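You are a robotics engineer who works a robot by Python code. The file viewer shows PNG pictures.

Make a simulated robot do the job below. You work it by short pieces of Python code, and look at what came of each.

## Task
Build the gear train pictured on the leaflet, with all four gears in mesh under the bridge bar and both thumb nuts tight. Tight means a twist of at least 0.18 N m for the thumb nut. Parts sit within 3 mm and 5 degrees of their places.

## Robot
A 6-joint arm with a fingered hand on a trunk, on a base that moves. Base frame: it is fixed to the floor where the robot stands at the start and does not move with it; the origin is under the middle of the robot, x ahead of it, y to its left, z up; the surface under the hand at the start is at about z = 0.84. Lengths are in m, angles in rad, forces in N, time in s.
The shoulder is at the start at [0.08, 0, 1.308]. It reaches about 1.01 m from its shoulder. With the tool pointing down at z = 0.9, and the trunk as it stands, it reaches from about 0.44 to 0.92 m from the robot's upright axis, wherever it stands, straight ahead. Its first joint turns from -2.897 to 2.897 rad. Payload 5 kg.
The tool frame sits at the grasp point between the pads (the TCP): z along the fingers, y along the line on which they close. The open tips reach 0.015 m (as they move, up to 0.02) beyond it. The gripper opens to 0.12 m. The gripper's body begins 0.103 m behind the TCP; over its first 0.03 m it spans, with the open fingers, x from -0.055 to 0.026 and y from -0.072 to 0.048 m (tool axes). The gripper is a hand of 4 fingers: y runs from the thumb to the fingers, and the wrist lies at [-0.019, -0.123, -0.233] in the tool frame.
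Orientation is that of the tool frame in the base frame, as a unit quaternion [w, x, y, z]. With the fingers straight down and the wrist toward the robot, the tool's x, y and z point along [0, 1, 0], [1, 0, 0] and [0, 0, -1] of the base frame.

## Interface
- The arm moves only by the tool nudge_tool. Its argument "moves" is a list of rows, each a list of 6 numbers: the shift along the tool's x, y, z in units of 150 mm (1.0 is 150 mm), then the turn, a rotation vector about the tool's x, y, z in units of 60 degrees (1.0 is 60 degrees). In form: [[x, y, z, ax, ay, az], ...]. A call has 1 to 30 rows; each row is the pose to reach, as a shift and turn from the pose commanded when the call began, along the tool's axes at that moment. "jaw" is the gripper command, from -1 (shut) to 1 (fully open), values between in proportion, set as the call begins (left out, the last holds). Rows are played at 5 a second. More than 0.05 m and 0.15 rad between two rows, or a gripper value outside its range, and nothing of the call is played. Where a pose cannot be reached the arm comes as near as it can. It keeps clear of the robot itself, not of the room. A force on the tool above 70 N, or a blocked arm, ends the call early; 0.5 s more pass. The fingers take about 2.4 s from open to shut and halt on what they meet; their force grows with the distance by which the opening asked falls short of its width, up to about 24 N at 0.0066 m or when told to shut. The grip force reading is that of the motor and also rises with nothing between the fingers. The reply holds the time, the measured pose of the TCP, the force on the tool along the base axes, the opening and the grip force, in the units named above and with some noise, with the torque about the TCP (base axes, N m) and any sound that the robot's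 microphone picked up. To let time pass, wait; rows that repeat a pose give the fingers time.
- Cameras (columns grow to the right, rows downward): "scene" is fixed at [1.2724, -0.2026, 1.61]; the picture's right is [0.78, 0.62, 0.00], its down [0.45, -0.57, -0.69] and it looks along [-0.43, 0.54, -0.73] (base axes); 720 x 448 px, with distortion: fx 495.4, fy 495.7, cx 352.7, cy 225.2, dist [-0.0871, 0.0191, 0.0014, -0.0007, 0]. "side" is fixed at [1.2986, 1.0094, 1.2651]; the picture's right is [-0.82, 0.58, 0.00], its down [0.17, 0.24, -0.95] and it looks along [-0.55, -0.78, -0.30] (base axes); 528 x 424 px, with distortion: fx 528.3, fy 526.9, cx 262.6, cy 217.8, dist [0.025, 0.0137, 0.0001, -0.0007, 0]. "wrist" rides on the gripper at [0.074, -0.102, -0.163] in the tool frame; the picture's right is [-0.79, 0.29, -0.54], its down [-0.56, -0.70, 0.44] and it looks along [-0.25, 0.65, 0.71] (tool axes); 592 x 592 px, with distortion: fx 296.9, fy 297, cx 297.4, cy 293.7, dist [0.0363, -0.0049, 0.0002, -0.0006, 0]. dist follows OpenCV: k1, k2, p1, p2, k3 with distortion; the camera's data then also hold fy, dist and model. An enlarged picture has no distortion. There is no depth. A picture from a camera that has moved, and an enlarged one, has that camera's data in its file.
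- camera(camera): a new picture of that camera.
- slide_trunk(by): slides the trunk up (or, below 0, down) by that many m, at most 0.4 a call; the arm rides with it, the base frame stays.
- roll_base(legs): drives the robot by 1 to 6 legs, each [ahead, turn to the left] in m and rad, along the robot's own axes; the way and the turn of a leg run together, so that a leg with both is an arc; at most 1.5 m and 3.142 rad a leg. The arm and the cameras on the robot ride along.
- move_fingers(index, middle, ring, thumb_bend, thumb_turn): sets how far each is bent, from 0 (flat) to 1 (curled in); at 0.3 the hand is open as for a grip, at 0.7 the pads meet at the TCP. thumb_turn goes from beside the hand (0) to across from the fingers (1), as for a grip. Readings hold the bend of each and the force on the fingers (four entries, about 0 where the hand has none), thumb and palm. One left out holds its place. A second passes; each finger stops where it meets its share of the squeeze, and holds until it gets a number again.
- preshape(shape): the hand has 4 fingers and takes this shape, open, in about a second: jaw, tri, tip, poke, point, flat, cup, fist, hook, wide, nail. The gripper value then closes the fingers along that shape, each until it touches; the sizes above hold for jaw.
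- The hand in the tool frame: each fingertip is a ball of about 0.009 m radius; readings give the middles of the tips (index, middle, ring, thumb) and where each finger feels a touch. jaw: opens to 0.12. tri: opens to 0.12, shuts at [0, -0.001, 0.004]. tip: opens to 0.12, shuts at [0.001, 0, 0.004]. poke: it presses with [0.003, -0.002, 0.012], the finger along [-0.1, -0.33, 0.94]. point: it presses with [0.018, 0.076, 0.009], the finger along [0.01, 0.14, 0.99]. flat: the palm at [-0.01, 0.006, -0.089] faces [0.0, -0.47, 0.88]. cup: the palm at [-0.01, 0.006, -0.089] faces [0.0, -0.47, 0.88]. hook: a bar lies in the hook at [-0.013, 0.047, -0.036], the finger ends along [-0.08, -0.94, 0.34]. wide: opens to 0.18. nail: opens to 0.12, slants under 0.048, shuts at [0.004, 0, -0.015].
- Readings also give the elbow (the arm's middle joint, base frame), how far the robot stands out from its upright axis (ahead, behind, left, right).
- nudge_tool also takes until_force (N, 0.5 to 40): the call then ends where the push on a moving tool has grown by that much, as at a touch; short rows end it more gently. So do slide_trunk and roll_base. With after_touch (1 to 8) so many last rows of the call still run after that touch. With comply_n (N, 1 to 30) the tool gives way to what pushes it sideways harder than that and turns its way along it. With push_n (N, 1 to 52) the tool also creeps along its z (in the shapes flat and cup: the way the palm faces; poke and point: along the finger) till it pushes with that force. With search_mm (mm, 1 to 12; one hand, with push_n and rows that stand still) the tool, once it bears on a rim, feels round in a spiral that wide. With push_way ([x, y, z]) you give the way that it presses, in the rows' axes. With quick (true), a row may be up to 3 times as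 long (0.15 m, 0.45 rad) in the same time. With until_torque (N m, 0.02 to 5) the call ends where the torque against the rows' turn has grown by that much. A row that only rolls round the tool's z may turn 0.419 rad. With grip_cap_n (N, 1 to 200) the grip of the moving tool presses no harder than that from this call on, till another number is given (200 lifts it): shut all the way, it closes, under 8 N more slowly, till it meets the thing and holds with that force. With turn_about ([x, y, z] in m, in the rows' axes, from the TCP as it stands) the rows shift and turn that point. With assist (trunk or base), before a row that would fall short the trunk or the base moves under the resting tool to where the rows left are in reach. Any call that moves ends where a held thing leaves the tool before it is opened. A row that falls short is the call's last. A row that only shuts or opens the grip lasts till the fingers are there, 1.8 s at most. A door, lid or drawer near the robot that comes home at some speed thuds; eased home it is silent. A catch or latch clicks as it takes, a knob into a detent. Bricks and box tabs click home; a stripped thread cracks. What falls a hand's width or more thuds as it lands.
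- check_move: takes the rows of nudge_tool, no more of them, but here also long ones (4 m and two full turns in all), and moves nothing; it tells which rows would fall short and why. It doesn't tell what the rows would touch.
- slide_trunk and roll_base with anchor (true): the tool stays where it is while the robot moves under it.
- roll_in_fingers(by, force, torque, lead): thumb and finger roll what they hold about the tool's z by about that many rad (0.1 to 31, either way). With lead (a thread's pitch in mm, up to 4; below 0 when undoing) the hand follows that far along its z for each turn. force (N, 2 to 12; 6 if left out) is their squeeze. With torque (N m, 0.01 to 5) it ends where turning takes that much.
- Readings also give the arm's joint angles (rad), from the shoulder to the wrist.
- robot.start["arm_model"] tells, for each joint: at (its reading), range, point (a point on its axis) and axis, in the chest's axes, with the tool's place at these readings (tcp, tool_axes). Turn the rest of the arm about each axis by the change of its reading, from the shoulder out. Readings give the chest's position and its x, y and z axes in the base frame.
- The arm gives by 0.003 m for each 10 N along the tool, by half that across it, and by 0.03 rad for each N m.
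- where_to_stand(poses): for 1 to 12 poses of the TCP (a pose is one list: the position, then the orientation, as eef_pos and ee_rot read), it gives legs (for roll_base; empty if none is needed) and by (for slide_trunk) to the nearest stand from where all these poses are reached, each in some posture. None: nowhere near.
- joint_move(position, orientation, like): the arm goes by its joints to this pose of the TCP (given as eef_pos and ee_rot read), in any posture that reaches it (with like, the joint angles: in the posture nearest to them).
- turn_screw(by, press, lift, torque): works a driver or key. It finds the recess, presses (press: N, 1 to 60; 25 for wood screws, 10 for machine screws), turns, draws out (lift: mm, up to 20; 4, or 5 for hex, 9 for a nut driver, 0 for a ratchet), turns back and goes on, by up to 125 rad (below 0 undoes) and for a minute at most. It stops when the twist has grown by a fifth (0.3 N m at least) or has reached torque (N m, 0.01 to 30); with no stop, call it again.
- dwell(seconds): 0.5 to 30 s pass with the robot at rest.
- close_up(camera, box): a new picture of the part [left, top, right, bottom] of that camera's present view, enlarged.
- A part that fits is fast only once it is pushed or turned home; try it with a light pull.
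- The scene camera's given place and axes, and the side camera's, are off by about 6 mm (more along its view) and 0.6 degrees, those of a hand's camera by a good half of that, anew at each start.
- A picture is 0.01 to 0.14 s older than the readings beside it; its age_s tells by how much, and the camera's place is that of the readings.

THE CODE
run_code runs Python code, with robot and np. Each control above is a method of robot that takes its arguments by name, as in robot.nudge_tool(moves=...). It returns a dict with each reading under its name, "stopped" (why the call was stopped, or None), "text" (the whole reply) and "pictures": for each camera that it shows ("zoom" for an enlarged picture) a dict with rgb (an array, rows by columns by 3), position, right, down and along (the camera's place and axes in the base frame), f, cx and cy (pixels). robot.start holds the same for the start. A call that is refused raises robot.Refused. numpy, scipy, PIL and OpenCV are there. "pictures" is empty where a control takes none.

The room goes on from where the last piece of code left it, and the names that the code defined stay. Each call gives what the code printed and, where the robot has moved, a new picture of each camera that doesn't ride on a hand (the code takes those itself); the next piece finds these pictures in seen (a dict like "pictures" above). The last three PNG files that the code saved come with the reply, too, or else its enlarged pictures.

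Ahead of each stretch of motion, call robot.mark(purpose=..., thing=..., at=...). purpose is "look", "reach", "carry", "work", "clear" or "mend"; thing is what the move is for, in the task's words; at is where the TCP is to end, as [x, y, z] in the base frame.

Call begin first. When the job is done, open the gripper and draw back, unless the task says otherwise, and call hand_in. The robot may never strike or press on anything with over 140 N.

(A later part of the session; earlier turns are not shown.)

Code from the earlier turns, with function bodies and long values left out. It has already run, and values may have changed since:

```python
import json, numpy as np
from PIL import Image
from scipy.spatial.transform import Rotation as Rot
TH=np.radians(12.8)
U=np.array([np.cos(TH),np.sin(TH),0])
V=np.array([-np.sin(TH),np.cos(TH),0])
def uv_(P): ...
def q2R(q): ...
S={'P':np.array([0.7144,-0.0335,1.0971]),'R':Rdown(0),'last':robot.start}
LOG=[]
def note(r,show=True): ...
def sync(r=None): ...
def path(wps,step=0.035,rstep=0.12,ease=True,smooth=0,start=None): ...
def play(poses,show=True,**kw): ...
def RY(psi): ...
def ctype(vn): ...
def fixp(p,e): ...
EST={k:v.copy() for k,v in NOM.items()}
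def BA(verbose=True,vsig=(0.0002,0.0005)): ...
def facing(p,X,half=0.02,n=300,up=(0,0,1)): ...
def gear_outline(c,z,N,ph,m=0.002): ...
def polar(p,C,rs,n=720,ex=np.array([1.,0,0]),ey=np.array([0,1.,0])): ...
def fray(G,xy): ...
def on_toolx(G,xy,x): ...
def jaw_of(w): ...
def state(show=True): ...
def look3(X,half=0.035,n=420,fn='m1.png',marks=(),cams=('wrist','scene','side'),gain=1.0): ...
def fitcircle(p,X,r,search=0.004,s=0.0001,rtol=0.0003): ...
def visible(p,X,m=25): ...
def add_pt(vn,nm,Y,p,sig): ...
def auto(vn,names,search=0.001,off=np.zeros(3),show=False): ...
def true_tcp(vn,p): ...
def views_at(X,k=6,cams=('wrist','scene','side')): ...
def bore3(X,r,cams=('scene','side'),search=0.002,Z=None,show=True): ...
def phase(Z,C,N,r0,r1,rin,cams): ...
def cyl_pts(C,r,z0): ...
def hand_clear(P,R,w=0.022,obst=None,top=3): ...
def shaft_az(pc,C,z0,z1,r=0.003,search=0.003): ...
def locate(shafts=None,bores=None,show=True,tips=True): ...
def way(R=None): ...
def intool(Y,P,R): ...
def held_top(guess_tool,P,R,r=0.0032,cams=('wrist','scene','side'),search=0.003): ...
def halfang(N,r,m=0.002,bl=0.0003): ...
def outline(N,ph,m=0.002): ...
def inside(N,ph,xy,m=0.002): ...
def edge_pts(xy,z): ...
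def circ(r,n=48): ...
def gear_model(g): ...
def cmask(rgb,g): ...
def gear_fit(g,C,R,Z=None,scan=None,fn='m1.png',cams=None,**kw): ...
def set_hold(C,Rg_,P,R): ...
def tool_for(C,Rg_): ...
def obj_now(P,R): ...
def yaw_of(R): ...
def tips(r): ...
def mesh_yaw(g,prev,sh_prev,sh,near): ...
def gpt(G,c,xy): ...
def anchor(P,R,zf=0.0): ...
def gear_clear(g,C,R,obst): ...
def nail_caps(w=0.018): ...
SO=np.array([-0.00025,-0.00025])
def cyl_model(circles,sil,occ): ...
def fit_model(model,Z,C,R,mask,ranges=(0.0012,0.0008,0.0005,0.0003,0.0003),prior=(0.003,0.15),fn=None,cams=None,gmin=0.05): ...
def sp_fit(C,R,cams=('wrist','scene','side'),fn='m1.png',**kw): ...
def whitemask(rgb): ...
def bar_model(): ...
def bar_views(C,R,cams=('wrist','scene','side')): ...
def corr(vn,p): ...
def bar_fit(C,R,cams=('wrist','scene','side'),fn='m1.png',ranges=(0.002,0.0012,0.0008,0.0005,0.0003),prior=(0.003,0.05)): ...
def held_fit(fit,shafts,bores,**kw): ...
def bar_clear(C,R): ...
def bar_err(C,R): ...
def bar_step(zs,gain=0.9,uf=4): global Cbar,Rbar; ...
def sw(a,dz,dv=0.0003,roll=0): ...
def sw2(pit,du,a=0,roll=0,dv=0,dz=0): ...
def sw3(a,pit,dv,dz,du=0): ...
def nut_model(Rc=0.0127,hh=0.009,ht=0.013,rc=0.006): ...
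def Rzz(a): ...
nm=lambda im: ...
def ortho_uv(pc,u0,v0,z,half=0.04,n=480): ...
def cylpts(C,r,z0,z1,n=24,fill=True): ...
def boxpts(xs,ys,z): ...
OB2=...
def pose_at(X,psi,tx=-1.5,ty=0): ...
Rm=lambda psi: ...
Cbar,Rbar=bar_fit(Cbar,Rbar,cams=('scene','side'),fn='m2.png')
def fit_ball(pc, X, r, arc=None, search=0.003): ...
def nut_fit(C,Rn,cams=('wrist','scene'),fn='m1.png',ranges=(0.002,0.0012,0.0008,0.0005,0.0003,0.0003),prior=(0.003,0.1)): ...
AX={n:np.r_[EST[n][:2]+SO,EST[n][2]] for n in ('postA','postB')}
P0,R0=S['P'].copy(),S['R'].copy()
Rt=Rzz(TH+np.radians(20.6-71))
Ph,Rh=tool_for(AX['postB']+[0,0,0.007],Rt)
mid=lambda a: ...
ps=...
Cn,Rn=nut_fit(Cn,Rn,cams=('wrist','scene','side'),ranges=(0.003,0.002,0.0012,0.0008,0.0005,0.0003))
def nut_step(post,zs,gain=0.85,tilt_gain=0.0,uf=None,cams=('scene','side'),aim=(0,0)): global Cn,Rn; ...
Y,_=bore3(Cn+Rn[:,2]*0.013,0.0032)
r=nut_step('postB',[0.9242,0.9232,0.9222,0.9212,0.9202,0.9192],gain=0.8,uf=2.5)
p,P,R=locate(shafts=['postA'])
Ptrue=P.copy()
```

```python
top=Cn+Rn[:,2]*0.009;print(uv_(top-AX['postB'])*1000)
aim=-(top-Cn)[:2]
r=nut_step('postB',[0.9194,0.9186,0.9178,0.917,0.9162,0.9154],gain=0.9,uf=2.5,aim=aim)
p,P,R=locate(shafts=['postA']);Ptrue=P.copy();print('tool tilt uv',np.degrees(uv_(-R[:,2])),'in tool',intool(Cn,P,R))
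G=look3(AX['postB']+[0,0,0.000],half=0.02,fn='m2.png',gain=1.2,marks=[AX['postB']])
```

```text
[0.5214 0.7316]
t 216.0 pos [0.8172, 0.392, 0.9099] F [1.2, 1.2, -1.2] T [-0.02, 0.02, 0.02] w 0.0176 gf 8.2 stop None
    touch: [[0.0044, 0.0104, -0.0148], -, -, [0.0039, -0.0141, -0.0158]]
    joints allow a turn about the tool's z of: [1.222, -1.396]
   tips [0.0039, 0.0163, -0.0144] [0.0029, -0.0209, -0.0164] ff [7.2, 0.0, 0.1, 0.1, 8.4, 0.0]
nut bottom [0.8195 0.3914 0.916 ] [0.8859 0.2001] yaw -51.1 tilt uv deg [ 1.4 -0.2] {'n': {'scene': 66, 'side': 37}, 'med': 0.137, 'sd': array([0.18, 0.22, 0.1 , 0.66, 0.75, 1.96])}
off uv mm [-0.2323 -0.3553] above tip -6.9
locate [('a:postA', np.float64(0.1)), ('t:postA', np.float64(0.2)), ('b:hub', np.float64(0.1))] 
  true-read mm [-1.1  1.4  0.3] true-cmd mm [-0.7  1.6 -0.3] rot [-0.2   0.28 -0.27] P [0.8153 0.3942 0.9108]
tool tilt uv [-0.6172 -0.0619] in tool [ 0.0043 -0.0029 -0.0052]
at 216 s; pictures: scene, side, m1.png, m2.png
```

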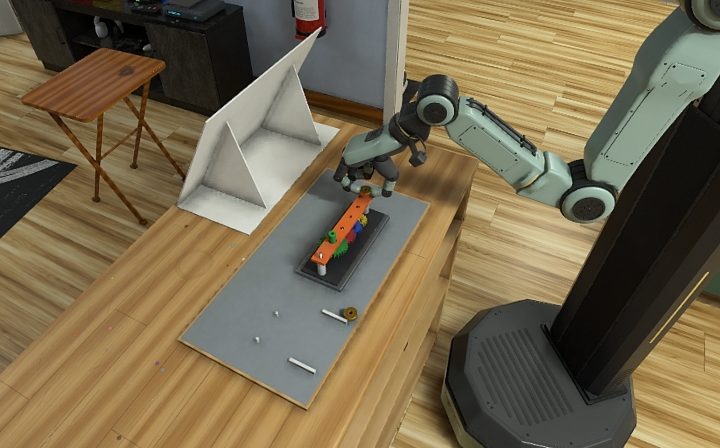

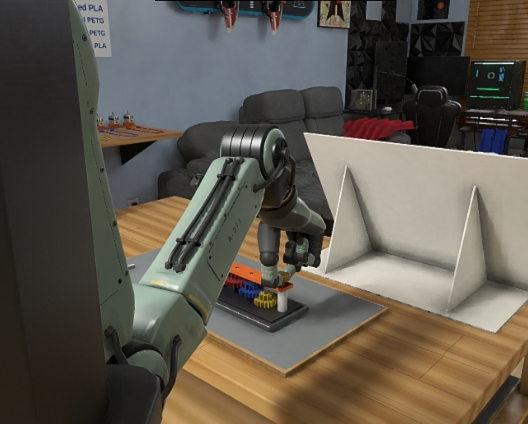

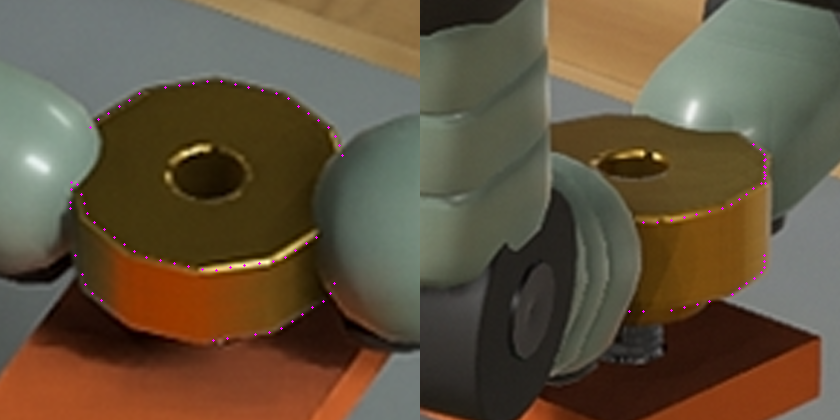

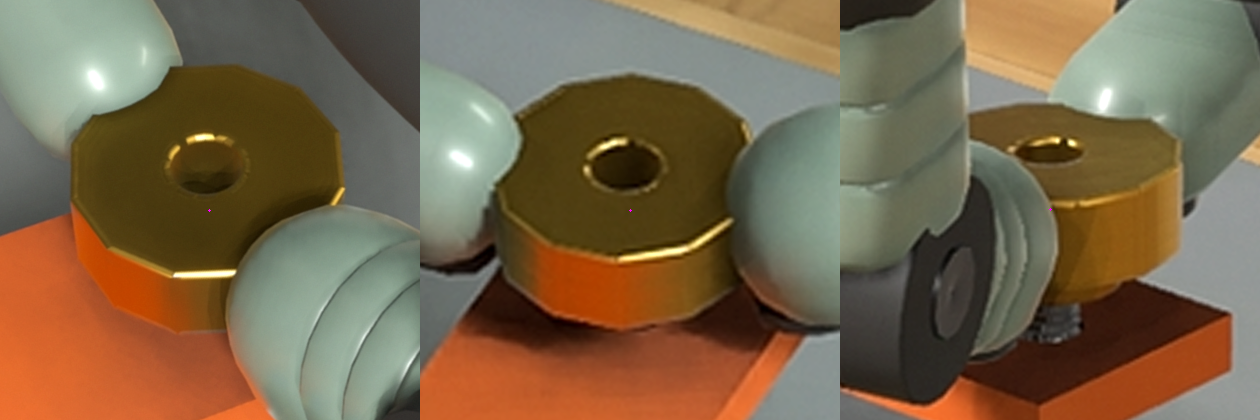

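```python
r=nut_step('postB',[0.9152,0.9144,0.9136,0.9128,0.912,0.9112],gain=0.3,uf=2.5)
p,P,R=locate(shafts=['postA']);Ptrue=P.copy();print('tool tilt uv',np.degrees(uv_(-R[:,2])),'in tool',intool(Cn,P,R))
G=look3(AX['postB']+[0,0,-0.004],half=0.02,fn='m2.png',gain=1.2,marks=[AX['postB']])
```

```text
t 217.7 pos [0.8166, 0.3918, 0.9093] F [-0.6, -0.8, 0.9] T [-0.01, -0.02, -0.01] w 0.0177 gf 8.0 stop stopped in row 6: the force on the tool changed by as much as was asked; the commanded pose now lies on the row's line, as far along as the tool got
    touch: [[0.0039, 0.0105, -0.0151], -, -, [0.0041, -0.0144, -0.016]]
    joints allow a turn about the tool's z of: [1.222, -1.396]
    stopped in row 6: the force on the tool changed by as much as was asked; the commanded pose now lies on the row's line, as far along as the tool got
   tips [0.0039, 0.0163, -0.0144] [0.0029, -0.0209, -0.0164] ff [8.3, 0.0, 0.1, 0.0, 8.2, 0.1]
nut bottom [0.8196 0.3918 0.9145] [0.8861 0.2005] yaw -51.4 tilt uv deg [ 2.6 -0.1] {'n': {'scene': 65, 'side': 37}, 'med': 0.017, 'sd': array([0.17, 0.19, 0.1 , 0.6 , 0.65, 1.77])}
off uv mm [-0.0435  0.0374] above tip -8.4
locate [('a:postA', np.float64(0.1)), ('t:postA', np.float64(0.3)), ('b:hub', np.float64(0.2))] 
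  true-read mm [-1.   0.5  0.9] true-cmd mm [-1.2  2.8 -0.6] rot [-0.12 -0.03 -0.05] P [0.8154 0.3946 0.9087]
tool tilt uv [-0.5689  0.0611] in tool [ 0.0043 -0.0029 -0.0058]
at 218 s; pictures: scene, side, m1.png, m2.png
```

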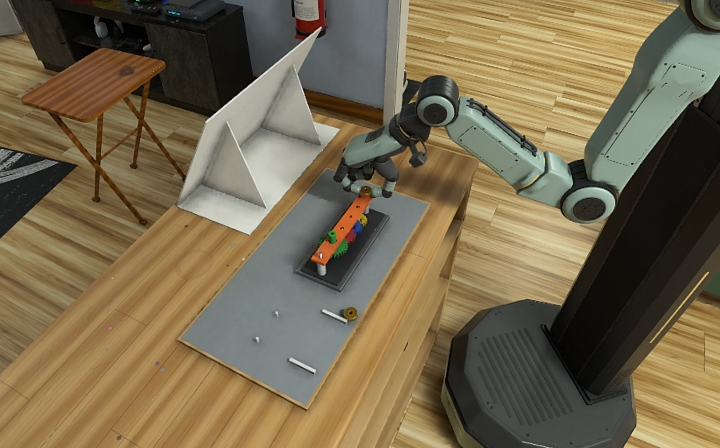

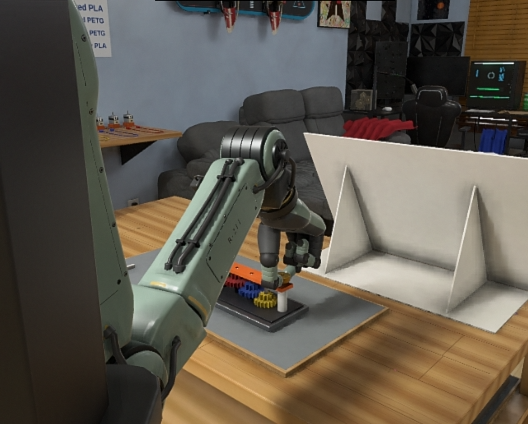

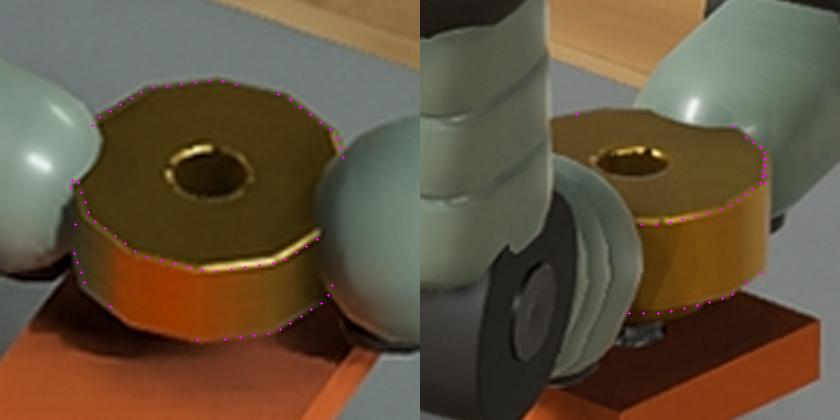

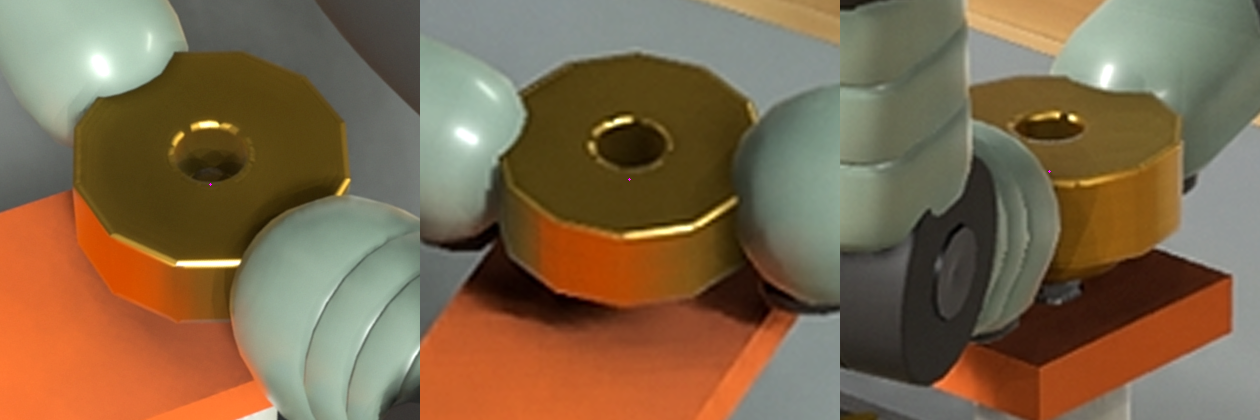

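```python
robot.mark(purpose='work',thing='thumb nut',at=[float(x) for x in S['P']-[0,0,0.0035]])
r=robot.roll_in_fingers(by=6.3,lead=1.0,force=6,torque=0.25);note(r);tips(r);sync(r)
Cn,Rn=nut_fit(Cn-[0,0,0.001],Rzz(yaw_of(Rn)),cams=('scene','side'))
print('off uv mm',uv_(Cn-AX['postB'])*1000)
p,P,R=locate(shafts=['postA']);Ptrue=P.copy();print('tool tilt uv',np.degrees(uv_(-R[:,2])),'in tool',intool(Cn,P,R))
G=look3(AX['postB']+[0,0,-0.004],half=0.025,fn='m2.png',gain=1.2,marks=[AX['postB']])
```

```text
t 242.0 pos [0.8165, 0.3936, 0.908] F [1.2, -0.8, 0.8] T [-0.04, -0.01, 0.02] w 0.0238 gf 0.1 stop None
    fingers rolled: 6.266
    strokes: 12
   tips [0.0113, 0.0211, -0.0138] [-0.0033, -0.0229, -0.015] ff [0.0, 0.0, 0.0, 0.1, 0.3, 0.1]
nut bottom [0.8195 0.3916 0.9133] [0.8859 0.2004] yaw -48.1 tilt uv deg [-0.6  0.5] {'n': {'scene': 87, 'side': 27}, 'med': 0.133, 'sd': array([0.16, 0.19, 0.11, 0.62, 0.61, 1.78])}
off uv mm [-0.1876 -0.0739]
locate [('a:postA', np.float64(0.1)), ('t:postA', np.float64(0.3)), ('b:hub', np.float64(0.1))] 
  true-read mm [0.  0.1 0.1] true-cmd mm [-1.7  1.9  0.2] rot [-0.12 -0.06 -0.02] P [0.8148 0.3955 0.9082]
tool tilt uv [-0.5979  0.0592] in tool [ 0.0054 -0.003  -0.005 ]
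at 242 s; pictures: scene, side, m1.png, m2.png
```

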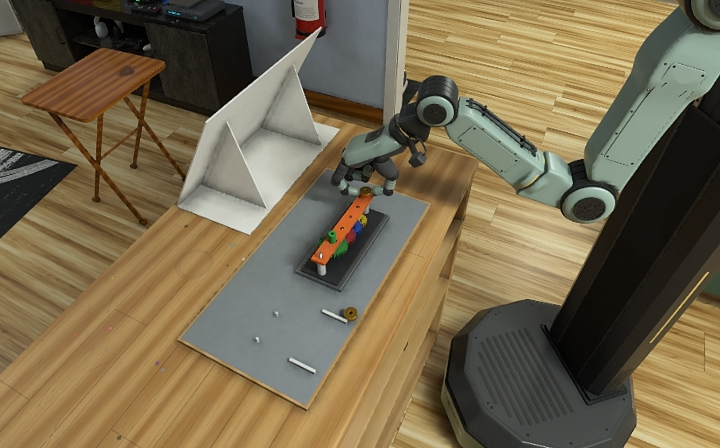

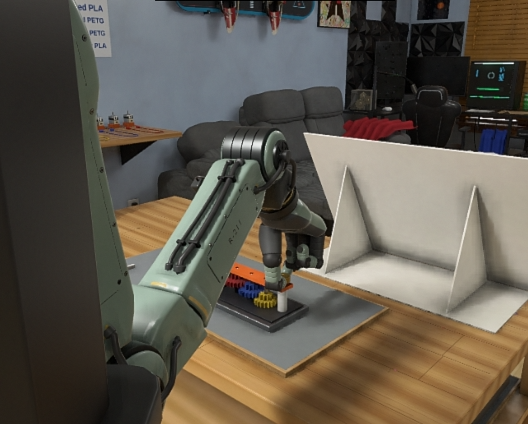

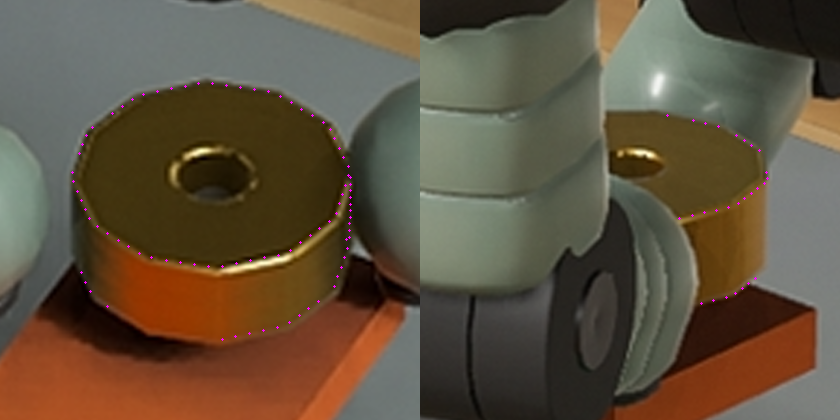

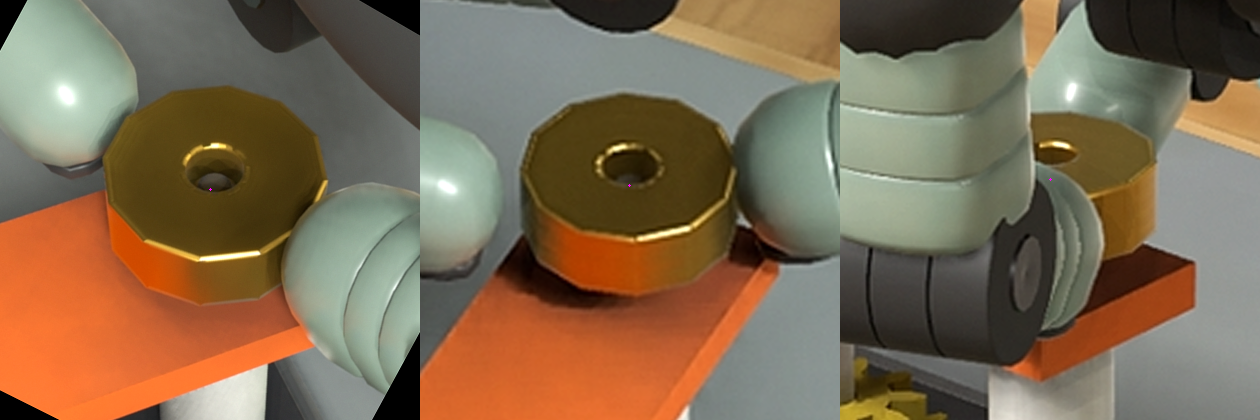

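```python
r=robot.roll_in_fingers(by=20,lead=1.0,force=7,torque=0.26);note(r);tips(r);sync(r)
Cn,Rn=nut_fit(Cn-[0,0,0.002],Rzz(yaw_of(Rn)),cams=('scene','side'))
print('off uv mm',uv_(Cn-AX['postB'])*1000)
p,P,R=locate(shafts=['postA']);Ptrue=P.copy();print('tool tilt uv',np.degrees(uv_(-R[:,2])),'in tool',intool(Cn,P,R))
G=look3(AX['postB']+[0,0,-0.006],half=0.025,fn='m2.png',gain=1.2,marks=[AX['postB']])
```

```text
t 303.1 pos [0.8158, 0.3937, 0.904] F [-0.4, 0.8, 0.6] T [-0.03, 0.03, -0.09] w 0.0229 gf 9.5 stop the grip shut on nothing
    mean force: [-0.95, 0.83, 0.35]
    touch: [[0.009, 0.0151, -0.006], -, -, [0.0024, -0.013, -0.0164]]
    fingers rolled: 13.614
    strokes: 23
    stopped: the grip shut on nothing
   tips [0.0036, 0.0201, -0.0149] [0.0031, -0.0212, -0.0178] ff [7.3, 0.1, 0.0, 0.1, 6.6, 0.1]
nut bottom [0.8196 0.3914 0.9107] [0.886  0.2001] yaw -50.9 tilt uv deg [-1.  -0.5] {'n': {'scene': 73, 'side': 36}, 'med': 0.126, 'sd': array([0.15, 0.19, 0.11, 0.65, 0.62, 1.86])}
off uv mm [-0.1597 -0.3432]
locate [('a:postA', np.float64(0.1)), ('t:postA', np.float64(0.3)), ('b:hub', np.float64(0.2))] 
  true-read mm [ 0.3  0.7 -0.2] true-cmd mm [-1.1  1.2 -0.2] rot [0.06 0.01 0.03] P [0.8147 0.3949 0.9038]
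tool tilt uv [-0.4942  0.0749] in tool [ 0.0056 -0.0023 -0.0068]
at 308 s; pictures: scene, side, m1.png, m2.png
```

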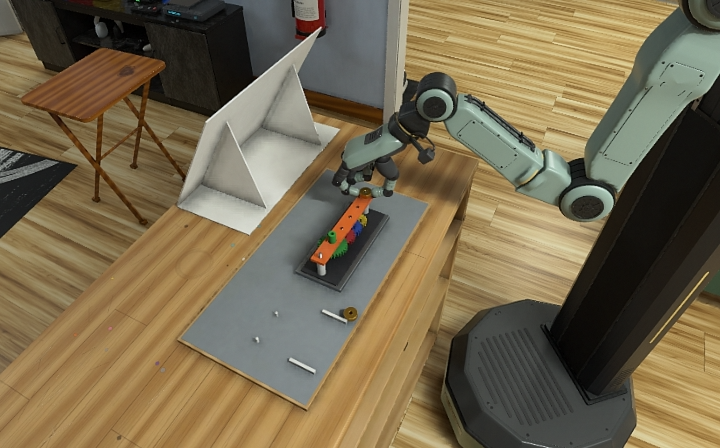

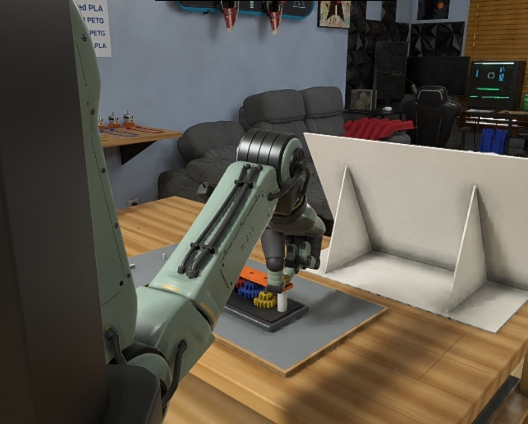

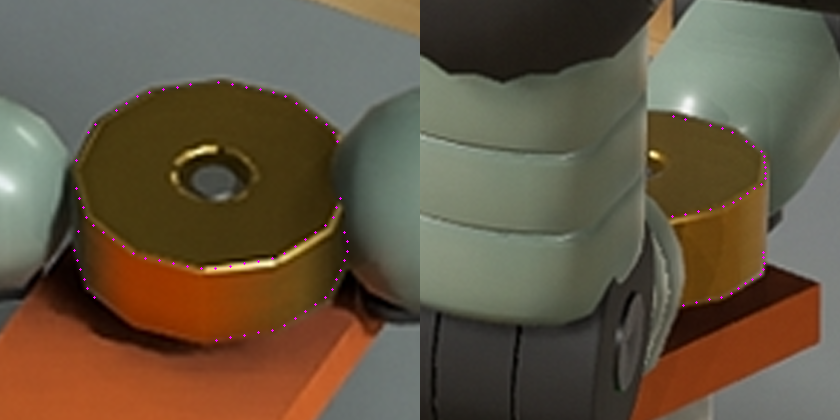

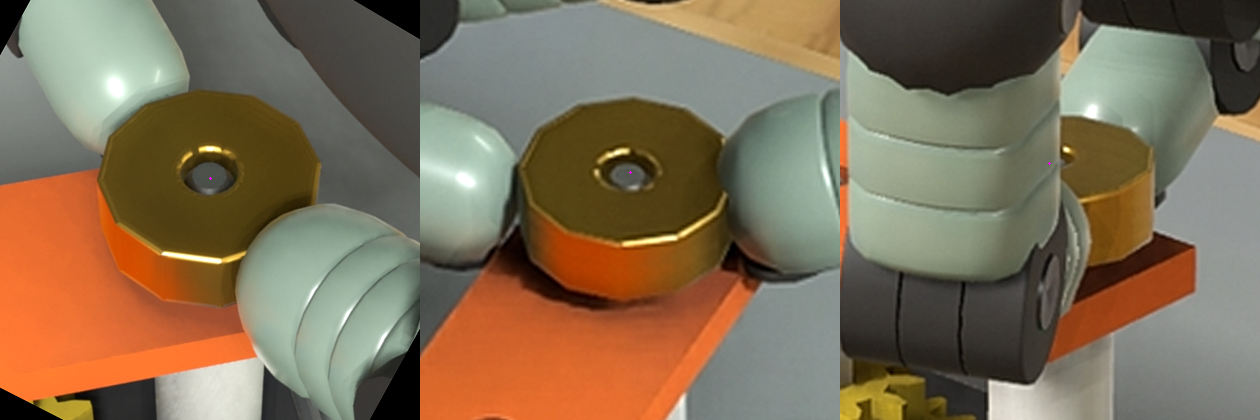

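```python
print(r['text'])
psi_of=lambda R:np.degrees(np.arctan2(R[:,1]@V,R[:,1]@U))%360
print(psi_of(R),[round(psi_of(q2R(l['ee_rot'])),1) for l in LOG[-4:]])
Cbar,Rbar=bar_fit(Cbar,Rbar,cams=('scene','side'),fn='m2.png');bar_err(Cbar,Rbar)
G=look3(AX['postB']+[0,0,-0.009]-U*0.013,half=0.012,fn='m1.png',gain=1.4,cams=('wrist','scene'))
```

```text
time: 303.1
eef_pos: [0.8158, 0.3937, 0.904]
ee_rot: [-0.002, 0.877, -0.481, 0.004]
force: [-0.4, 0.8, 0.6]
mean force: [-0.95, 0.83, 0.35]
torque: [-0.03, 0.03, -0.09]
grip_width: 0.0229
grip_force: 9.5
shape: nail
bend: [0.72, 1.0, 1.0, 0.48, 1.0]
finger forces: [7.3, 0.1, 0.0, 0.1, 6.6, 0.1]
fingertips: [[0.0036, 0.0201, -0.0149], [-0.0116, -0.0028, -0.0689], [-0.0334, -0.0065, -0.0782], [0.0031, -0.0212, -0.0178]]
touch: [[0.009, 0.0151, -0.006], -, -, [0.0024, -0.013, -0.0164]]
joint angles: [0.503, 0.052, 0.0, 2.103, 0.079, -1.524, -0.105]
elbow: [1.1823, 0.6047, 0.9838]
trunk travel left (down, up): [-0.666, 0.174]
robot x, y, heading: [1.2862, 0.6926, -2.2]
stands out: [0.591, 0.296, 0.338, 0.338]
chest position: [1.2839, 0.6944, 1.3864]
chest axes: [[-0.5885, -0.8085, -0.0001], [0.8085, -0.5885, 0.0002], [-0.0002, 0.0, 1.0]]
fingers rolled: 13.614
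strokes: 23
stopped: the grip shut on nothing
199.74435632437553 [np.float64(190.0), np.float64(190.0), np.float64(190.0), np.float64(199.7)]
bar bottom [0.8373 0.3004 0.9048] [0.8831 0.1074] heading -91.96 pitch (big end up) 0.0 roll -0.21 {'n': {'scene_0': 281, 'scene_1': 284, 'side_0': 151, 'side_1': 84}, 'med': 0.001, 'sd': array([0.04, 0.06, 0.05, 0.06, 0.18, 0.04])}
   postB hole off uv mm [ 0.14 -0.36] z 0.9048
   s1 hole off uv mm [-0.22 -0.11] z 0.9048
   postA hole off uv mm [-0.62 -0.13] z 0.9048
at 313 s; pictures: m2.png, m1.png
```

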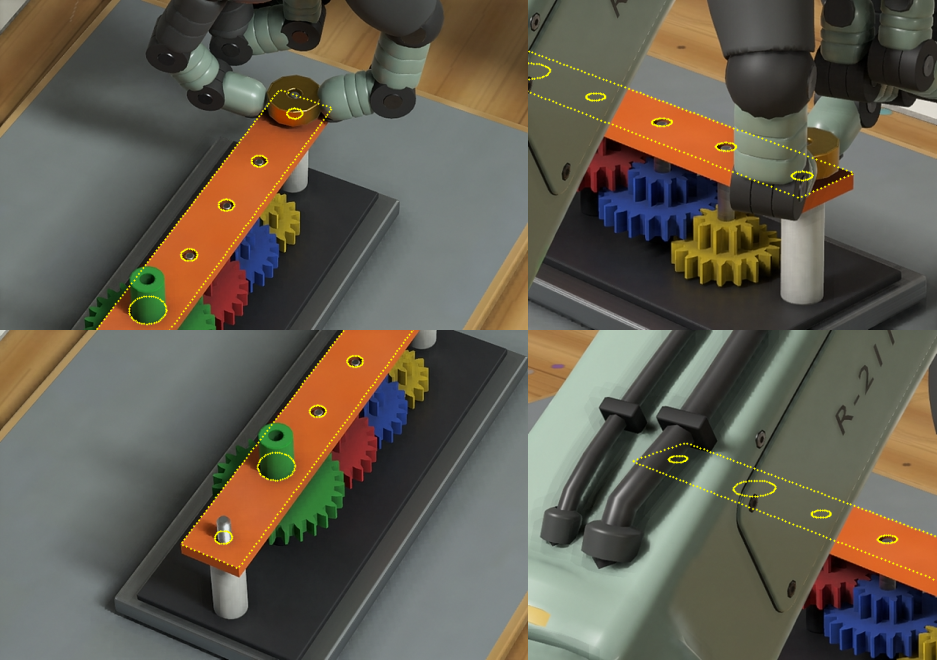

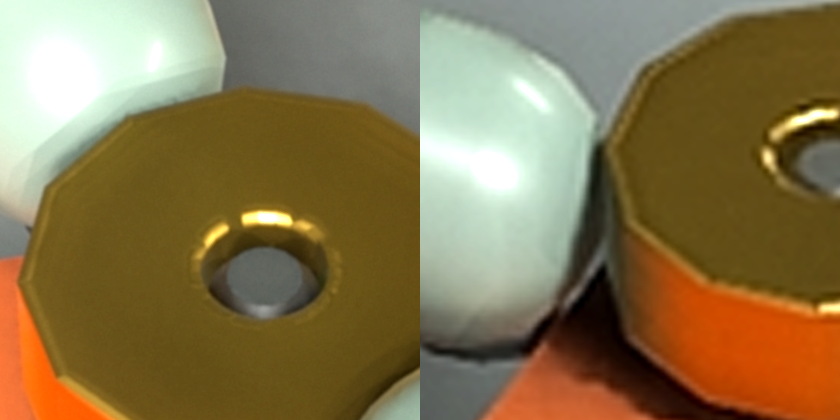

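```python
p,P,R=locate(shafts=['postA'])
NAX=np.r_[AX['postB'][:2],0]
Rt=RY(191)@Rot.from_rotvec([np.radians(-1.0),0,0]).as_matrix()
cen=np.array([0.0042,-0.002,-0.0155])
Pt=NAX+[0,0,0.9215]-Rt@cen;print(Pt,Pt-P)
P0,R0=S['P'].copy(),S['R'].copy()
Pc=P0+(Pt-P);Rc_=Rt@R.T@R0
robot.mark(purpose='mend',thing='thumb nut',at=[float(x) for x in Pc])
r=play([(P0,R0)]+path([(Pc,Rc_)],0.002,0.06),jaw=jaw_of(0.029),grip_cap_n=200);tips(r)
p,P,R=locate(shafts=['postA']);print('nut axis in tool',intool(NAX+[0,0,0.9215],P,R),'psi',psi_of(R))
G=look3(AX['postB']+[0,0,-0.006],half=0.025,fn='m2.png',gain=1.2,marks=[AX['postB']])
```

```text
locate [('a:postA', np.float64(0.1)), ('t:postA', np.float64(0.2)), ('b:hub', np.float64(0.1))] 
  true-read mm [ 0.2  0.7 -0.3] true-cmd mm [-1.2  1.1 -0.3] rot [0.07 0.01 0.01] P [0.8146 0.3948 0.9037]
[0.8159 0.3947 0.906 ] [ 0.0013 -0.0002  0.0023]
t 314.8 pos [0.8176, 0.3938, 0.9049] F [-0.5, 0.7, -0.7] T [-0.01, 0.0, 0.01] w 0.0287 gf 0.1 stop None
    joints allow a turn about the tool's z of: [1.222, -1.571]
   tips [0.0043, 0.0237, -0.014] [0.0023, -0.0236, -0.0172] ff [0.1, 0.0, 0.1, 0.1, 0.0, 0.1]
locate [('a:postA', np.float64(0.1)), ('t:postA', np.float64(0.2)), ('b:hub', np.float64(0.2))] 
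  true-read mm [-0.8  1.3  0.4] true-cmd mm [-0.5  1.6 -1. ] rot [ 0.1  -0.18 -0.25] P [0.8167 0.3951 0.9054]
nut axis in tool [ 0.0043 -0.0012 -0.0162] psi 190.746494509106
at 315 s; pictures: scene, side, m2.png
```

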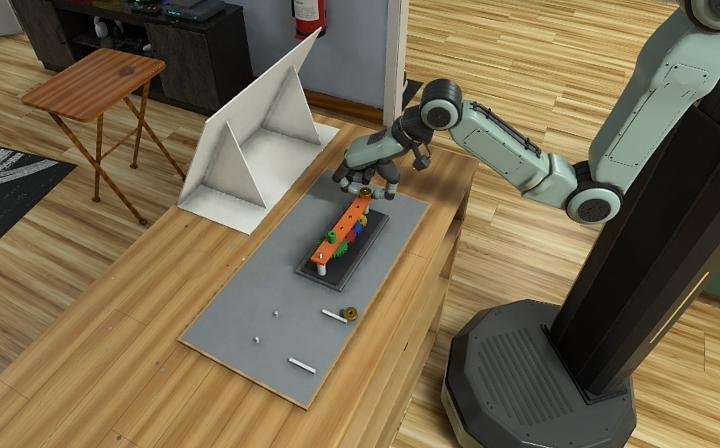

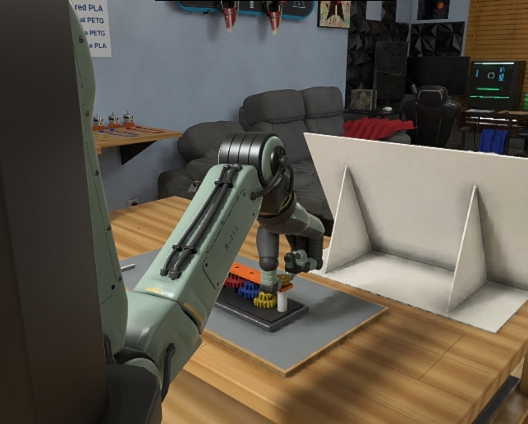

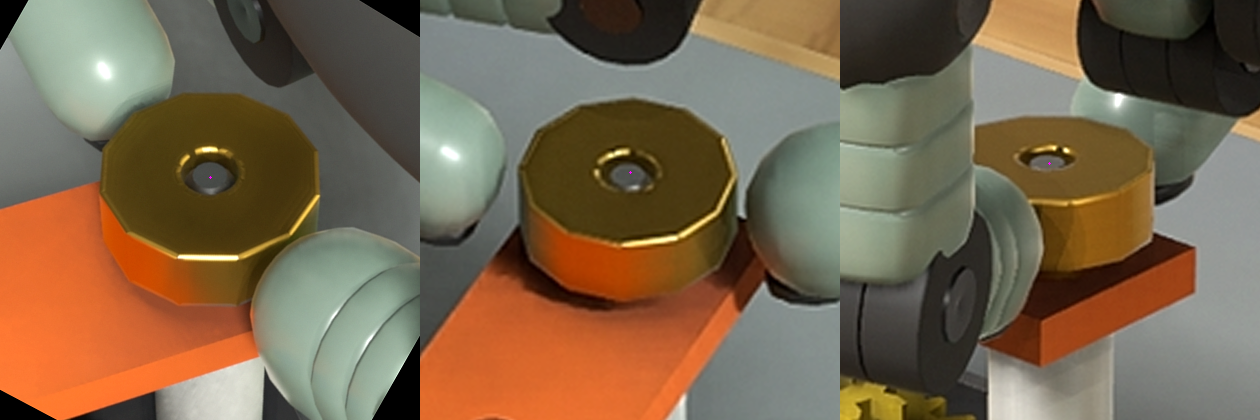

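```python
print(r['bend'],r['fingertips'])
P0,R0=S['P'].copy(),S['R'].copy()
robot.mark(purpose='work',thing='thumb nut',at=[float(x) for x in P0])
r=play([(P0+[0,0,0.0004],R0)]*3,jaw=-1);tips(r);print(r['bend'],r['fingertips'])
p,P,R=locate(shafts=['postA']);print('nut axis in tool',intool(NAX+[0,0,0.9215],P,R),'psi',psi_of(R))
G=look3(AX['postB']+[0,0,-0.006],half=0.025,fn='m2.png',gain=1.2,marks=[AX['postB']])
```

```text
[0.71, 0.93, 0.95, 0.48, 1.0] [[0.0043, 0.0237, -0.014], [-0.0123, -0.0044, -0.0568], [-0.0339, -0.008, -0.0659], [0.0023, -0.0236, -0.0172]]
t 316.5 pos [0.8174, 0.3938, 0.9055] F [-1.8, 0.1, 0.7] T [-0.11, 0.19, -0.09] w 0.0199 gf 24.0 stop None
    mean force: [-1.71, -0.3, -0.24]
    touch: [[0.0072, 0.014, -0.0063], -, -, [0.0034, -0.0124, -0.0175]]
    joints allow a turn about the tool's z of: [1.222, -1.571]
   tips [0.0037, 0.0187, -0.0141] [0.0024, -0.0191, -0.0172] ff [20.5, 0.0, 0.0, 0.0, 18.7, 0.0]
[0.72, 1.0, 1.0, 0.48, 1.0] [[0.0037, 0.0187, -0.0141], [-0.0109, -0.0038, -0.0682], [-0.0331, -0.0067, -0.0756], [0.0024, -0.0191, -0.0172]]
locate [('a:postA', np.float64(0.1)), ('t:postA', np.float64(0.2)), ('b:hub', np.float64(0.2))] 
  true-read mm [-0.3  0.9  0. ] true-cmd mm [-1.5  1.5 -1.9] rot [-0.06  0.11 -0.29] P [0.8156 0.3951 0.9048]
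nut axis in tool [ 0.0047 -0.0021 -0.0167] psi 190.70060366471483
at 317 s; pictures: scene, side, m2.png
```

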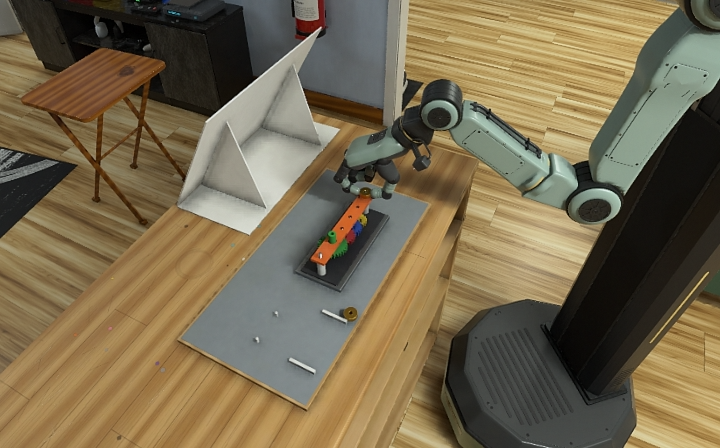

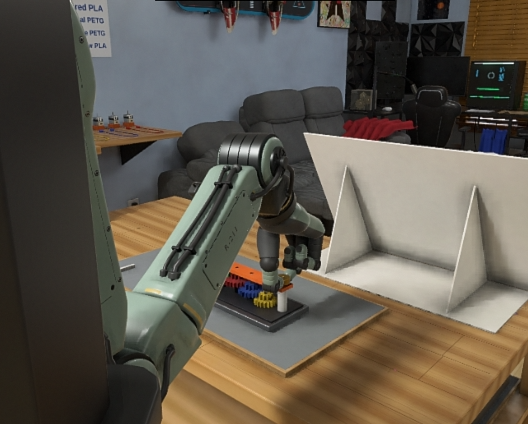

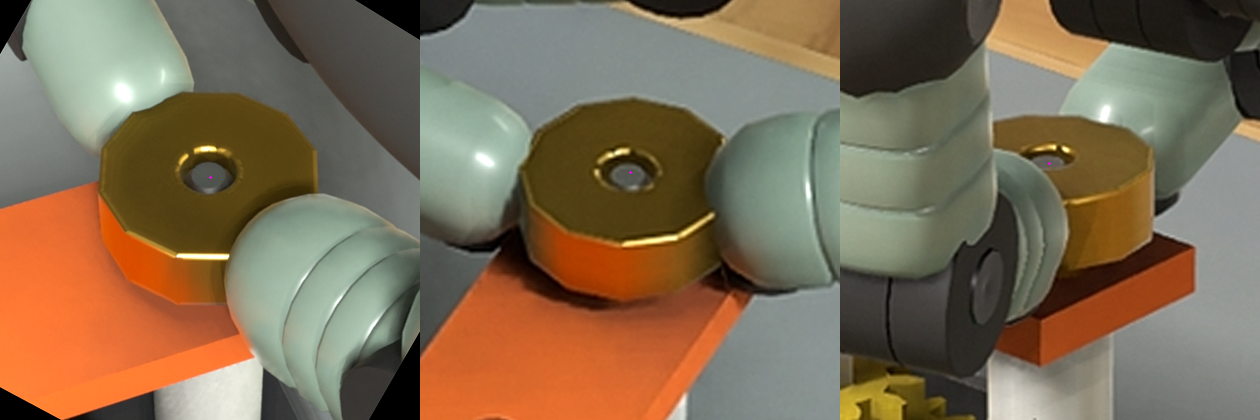

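```python
P0,R0=S['P'].copy(),S['R'].copy()
Q=R@Rot.from_rotvec([np.radians(-1.5),0,0]).as_matrix()@R.T
c=NAX+[0,0,0.921]
Pc=P0+(Q@(P-c)-(P-c))+[0,0,0.0022];Rc_=Q@R0
robot.mark(purpose='mend',thing='thumb nut',at=[float(x) for x in Pc])
r=play([(P0,R0),(P0,R0),(Pc,Rc_),(Pc,Rc_)],jaw=jaw_of(0.028));tips(r)
p,P,R=locate(shafts=['postA']);print('nut axis in tool',intool(NAX+[0,0,0.9215],P,R),'psi',psi_of(R))
print('index nail z',(P+R@[0.004,0.012,-0.0054])[2],'thumb ball z',(P+R@[0.004,-0.021,-0.0172])[2])
```

```text
t 318.4 pos [0.8176, 0.3944, 0.907] F [0.2, 0.2, 0.4] T [-0.01, 0.0, 0.02] w 0.0283 gf 0.1 stop None
    joints allow a turn about the tool's z of: [1.222, -1.571]
   tips [0.003, 0.0229, -0.0149] [0.0026, -0.0236, -0.0169] ff [0.0, 0.1, 0.0, 0.1, 0.0, 0.1]
locate [('a:postA', np.float64(0.1)), ('t:postA', np.float64(0.3)), ('b:hub', np.float64(0.2))] 
  true-read mm [-0.7  1.3  0.1] true-cmd mm [-1.1  1.8 -1.9] rot [-0.12  0.08 -0.12] P [0.8157 0.3952 0.9071]
nut axis in tool [ 0.0048 -0.0016 -0.0145] psi 190.87100528879373
index nail z 0.9130309539964739 thumb ball z 0.9232917178193035
at 318 s; pictures: scene, side, 1279_zoom.png, 1280_zoom.png
```

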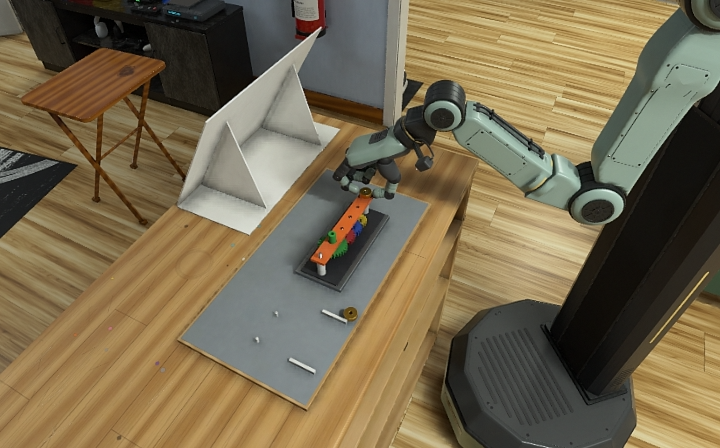

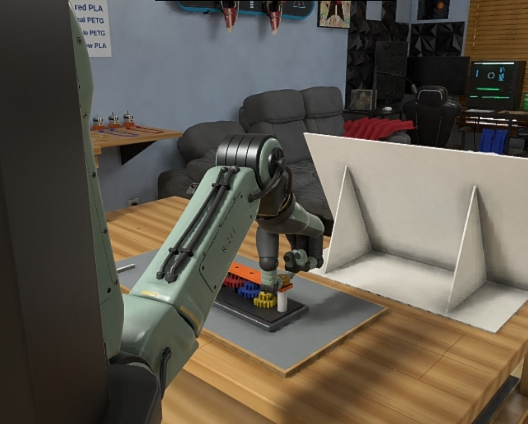

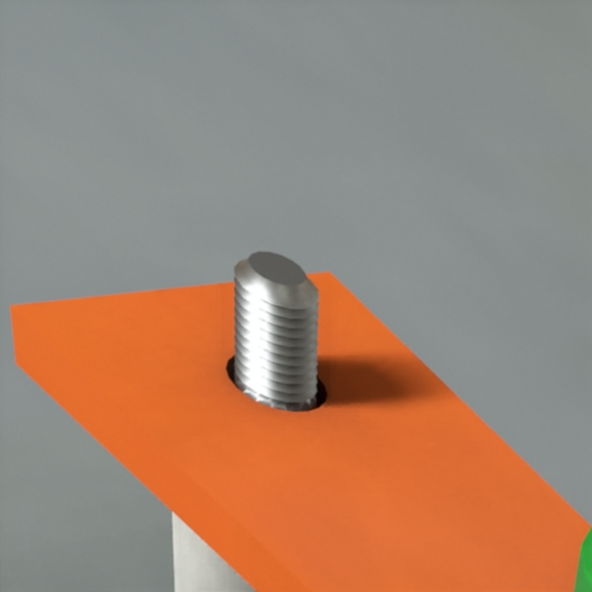

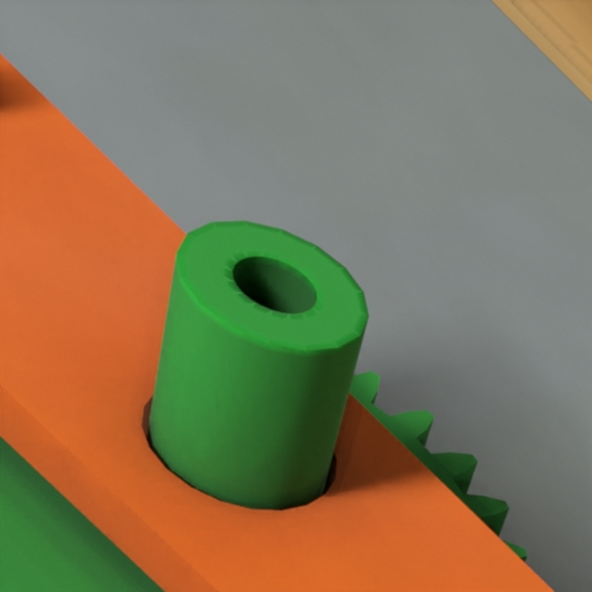

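```python
P0,R0=S['P'].copy(),S['R'].copy()
robot.mark(purpose='work',thing='thumb nut',at=[float(x) for x in P0])
r=play([(P0,R0)]*2,jaw=-1);tips(r)
p,P,R=locate(shafts=['postA']);print('nut axis in tool',intool(NAX+[0,0,0.9215],P,R),'psi',psi_of(R))
G=look3(AX['postB']+[0,0,-0.006],half=0.025,fn='m2.png',gain=1.2,marks=[AX['postB']])
```

```text
t 319.9 pos [0.8165, 0.3936, 0.9076] F [0.5, 1.7, 0.3] T [-0.04, 0.0, 0.07] w 0.0189 gf 24.2 stop None
    mean force: [-0.35, 0.37, 0.0]
    touch: [[0.0033, 0.0123, -0.0108], -, -, [0.0039, -0.0117, -0.0168]]
    joints allow a turn about the tool's z of: [1.222, -1.571]
   tips [0.0052, 0.0177, -0.015] [0.0031, -0.019, -0.0167] ff [19.5, 0.0, 0.0, 0.1, 19.8, 0.0]
locate [('a:postA', np.float64(0.1)), ('t:postA', np.float64(0.2)), ('b:hub', np.float64(0.1))] 
  true-read mm [-0.5  0.8  0.2] true-cmd mm [-2.   2.2 -2. ] rot [-0.09  0.09 -0.  ] P [0.8147 0.3955 0.9071]
nut axis in tool [ 0.0055 -0.0024 -0.0146] psi 190.9854543253959
at 320 s; pictures: scene, side, m2.png
```

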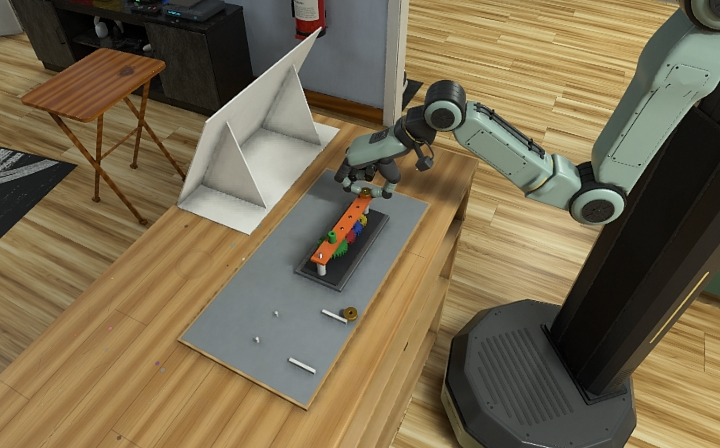

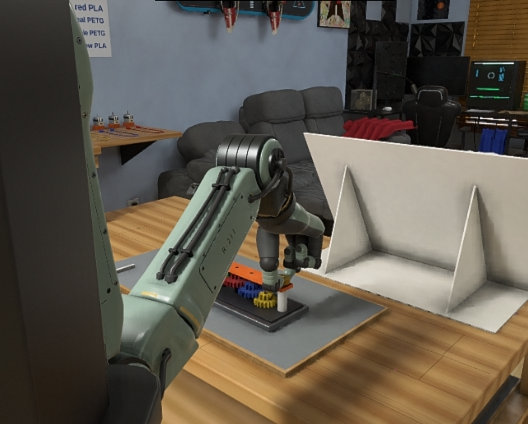

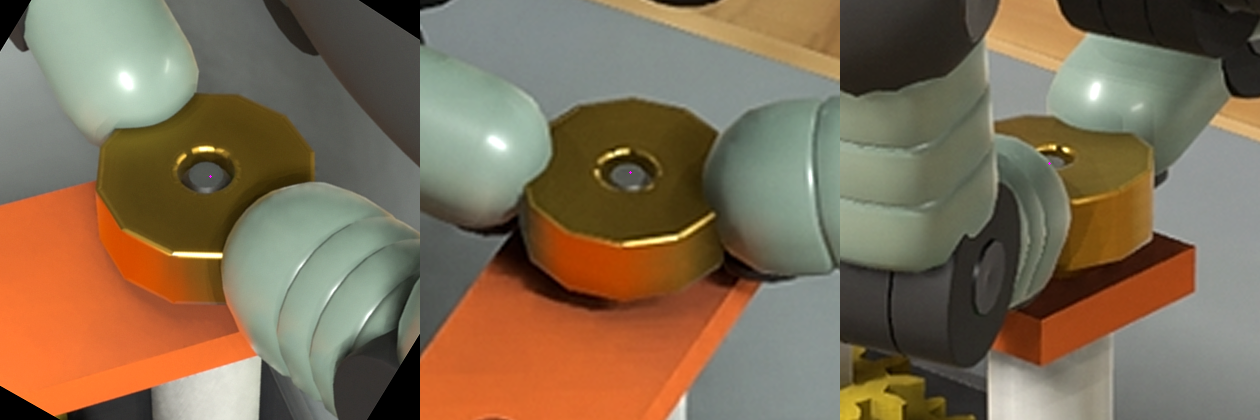

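```python
def twist(post,ang,tq,step=0.025):
    P0,R0=S['P'].copy(),S['R'].copy();c=np.r_[AX[post][:2],0.921]+(P0-Ptrue)
    n=int(round(ang/step));ps=[]
    for i in range(1,n+1):
        Q=Rzz(-i*step);ps.append((c+Q@(P0-c)-[0,0,i*step/(2*np.pi)*0.001],Q@R0))
    r=play(ps,until_torque=tq);tips(r);return r
def axis_torque(r,post):
    F=np.array(r.get('mean force',r['force']));return (np.array(r['torque'])+np.cross(Ptrue-np.r_[AX[post][:2],0.92],F))[2]
Ptrue=P.copy()
r=twist('postB',0.6,0.21)
p,P,R=locate(shafts=['postA']);Ptrue=P.copy();print('psi',psi_of(R),'axis torque',axis_torque(r,'postB'))
Cn,Rn=nut_fit(Cn,Rzz(yaw_of(Rn)-np.radians(4)),cams=('wrist','scene','side'))
```

```text
t 325.4 pos [0.8181, 0.3953, 0.9078] F [1.6, 0.5, 0.5] T [0.0, 0.08, 0.21] w 0.0186 gf 23.9 stop stopped in row 18: the torque grew by the amount asked; the commanded pose is now the measured one
    touch: [[0.0027, 0.0117, -0.0112], -, -, [0.0041, -0.0114, -0.016]]
    joints allow a turn about the tool's z of: [0.873, -1.92]
    stopped in row 18: the torque grew by the amount asked; the commanded pose is now the measured one
   tips [0.0052, 0.0177, -0.015] [0.0031, -0.019, -0.0167] ff [20.7, 0.0, 0.0, 0.1, 22.1, 0.0]
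locate [('b:hub', np.float64(0.0))] 
  true-read mm [-0.7  1.  -0. ] true-cmd mm [-0.8  2.3  0.3] rot [ 0.14  0.02 -0.07] P [0.8173 0.3976 0.9081]
psi 167.13983835594294 axis torque 0.19943761963225917
nut bottom [0.8198 0.3913 0.9108] [0.8861 0.2   ] yaw -55.7 tilt uv deg [0.4 0.8] {'n': {'wrist': 22, 'scene': 52, 'side': 43}, 'med': 0.152, 'sd': array([0.21, 0.19, 0.11, 0.64, 0.83, 2.21])}
at 325 s; pictures: scene, side, m1.png
```

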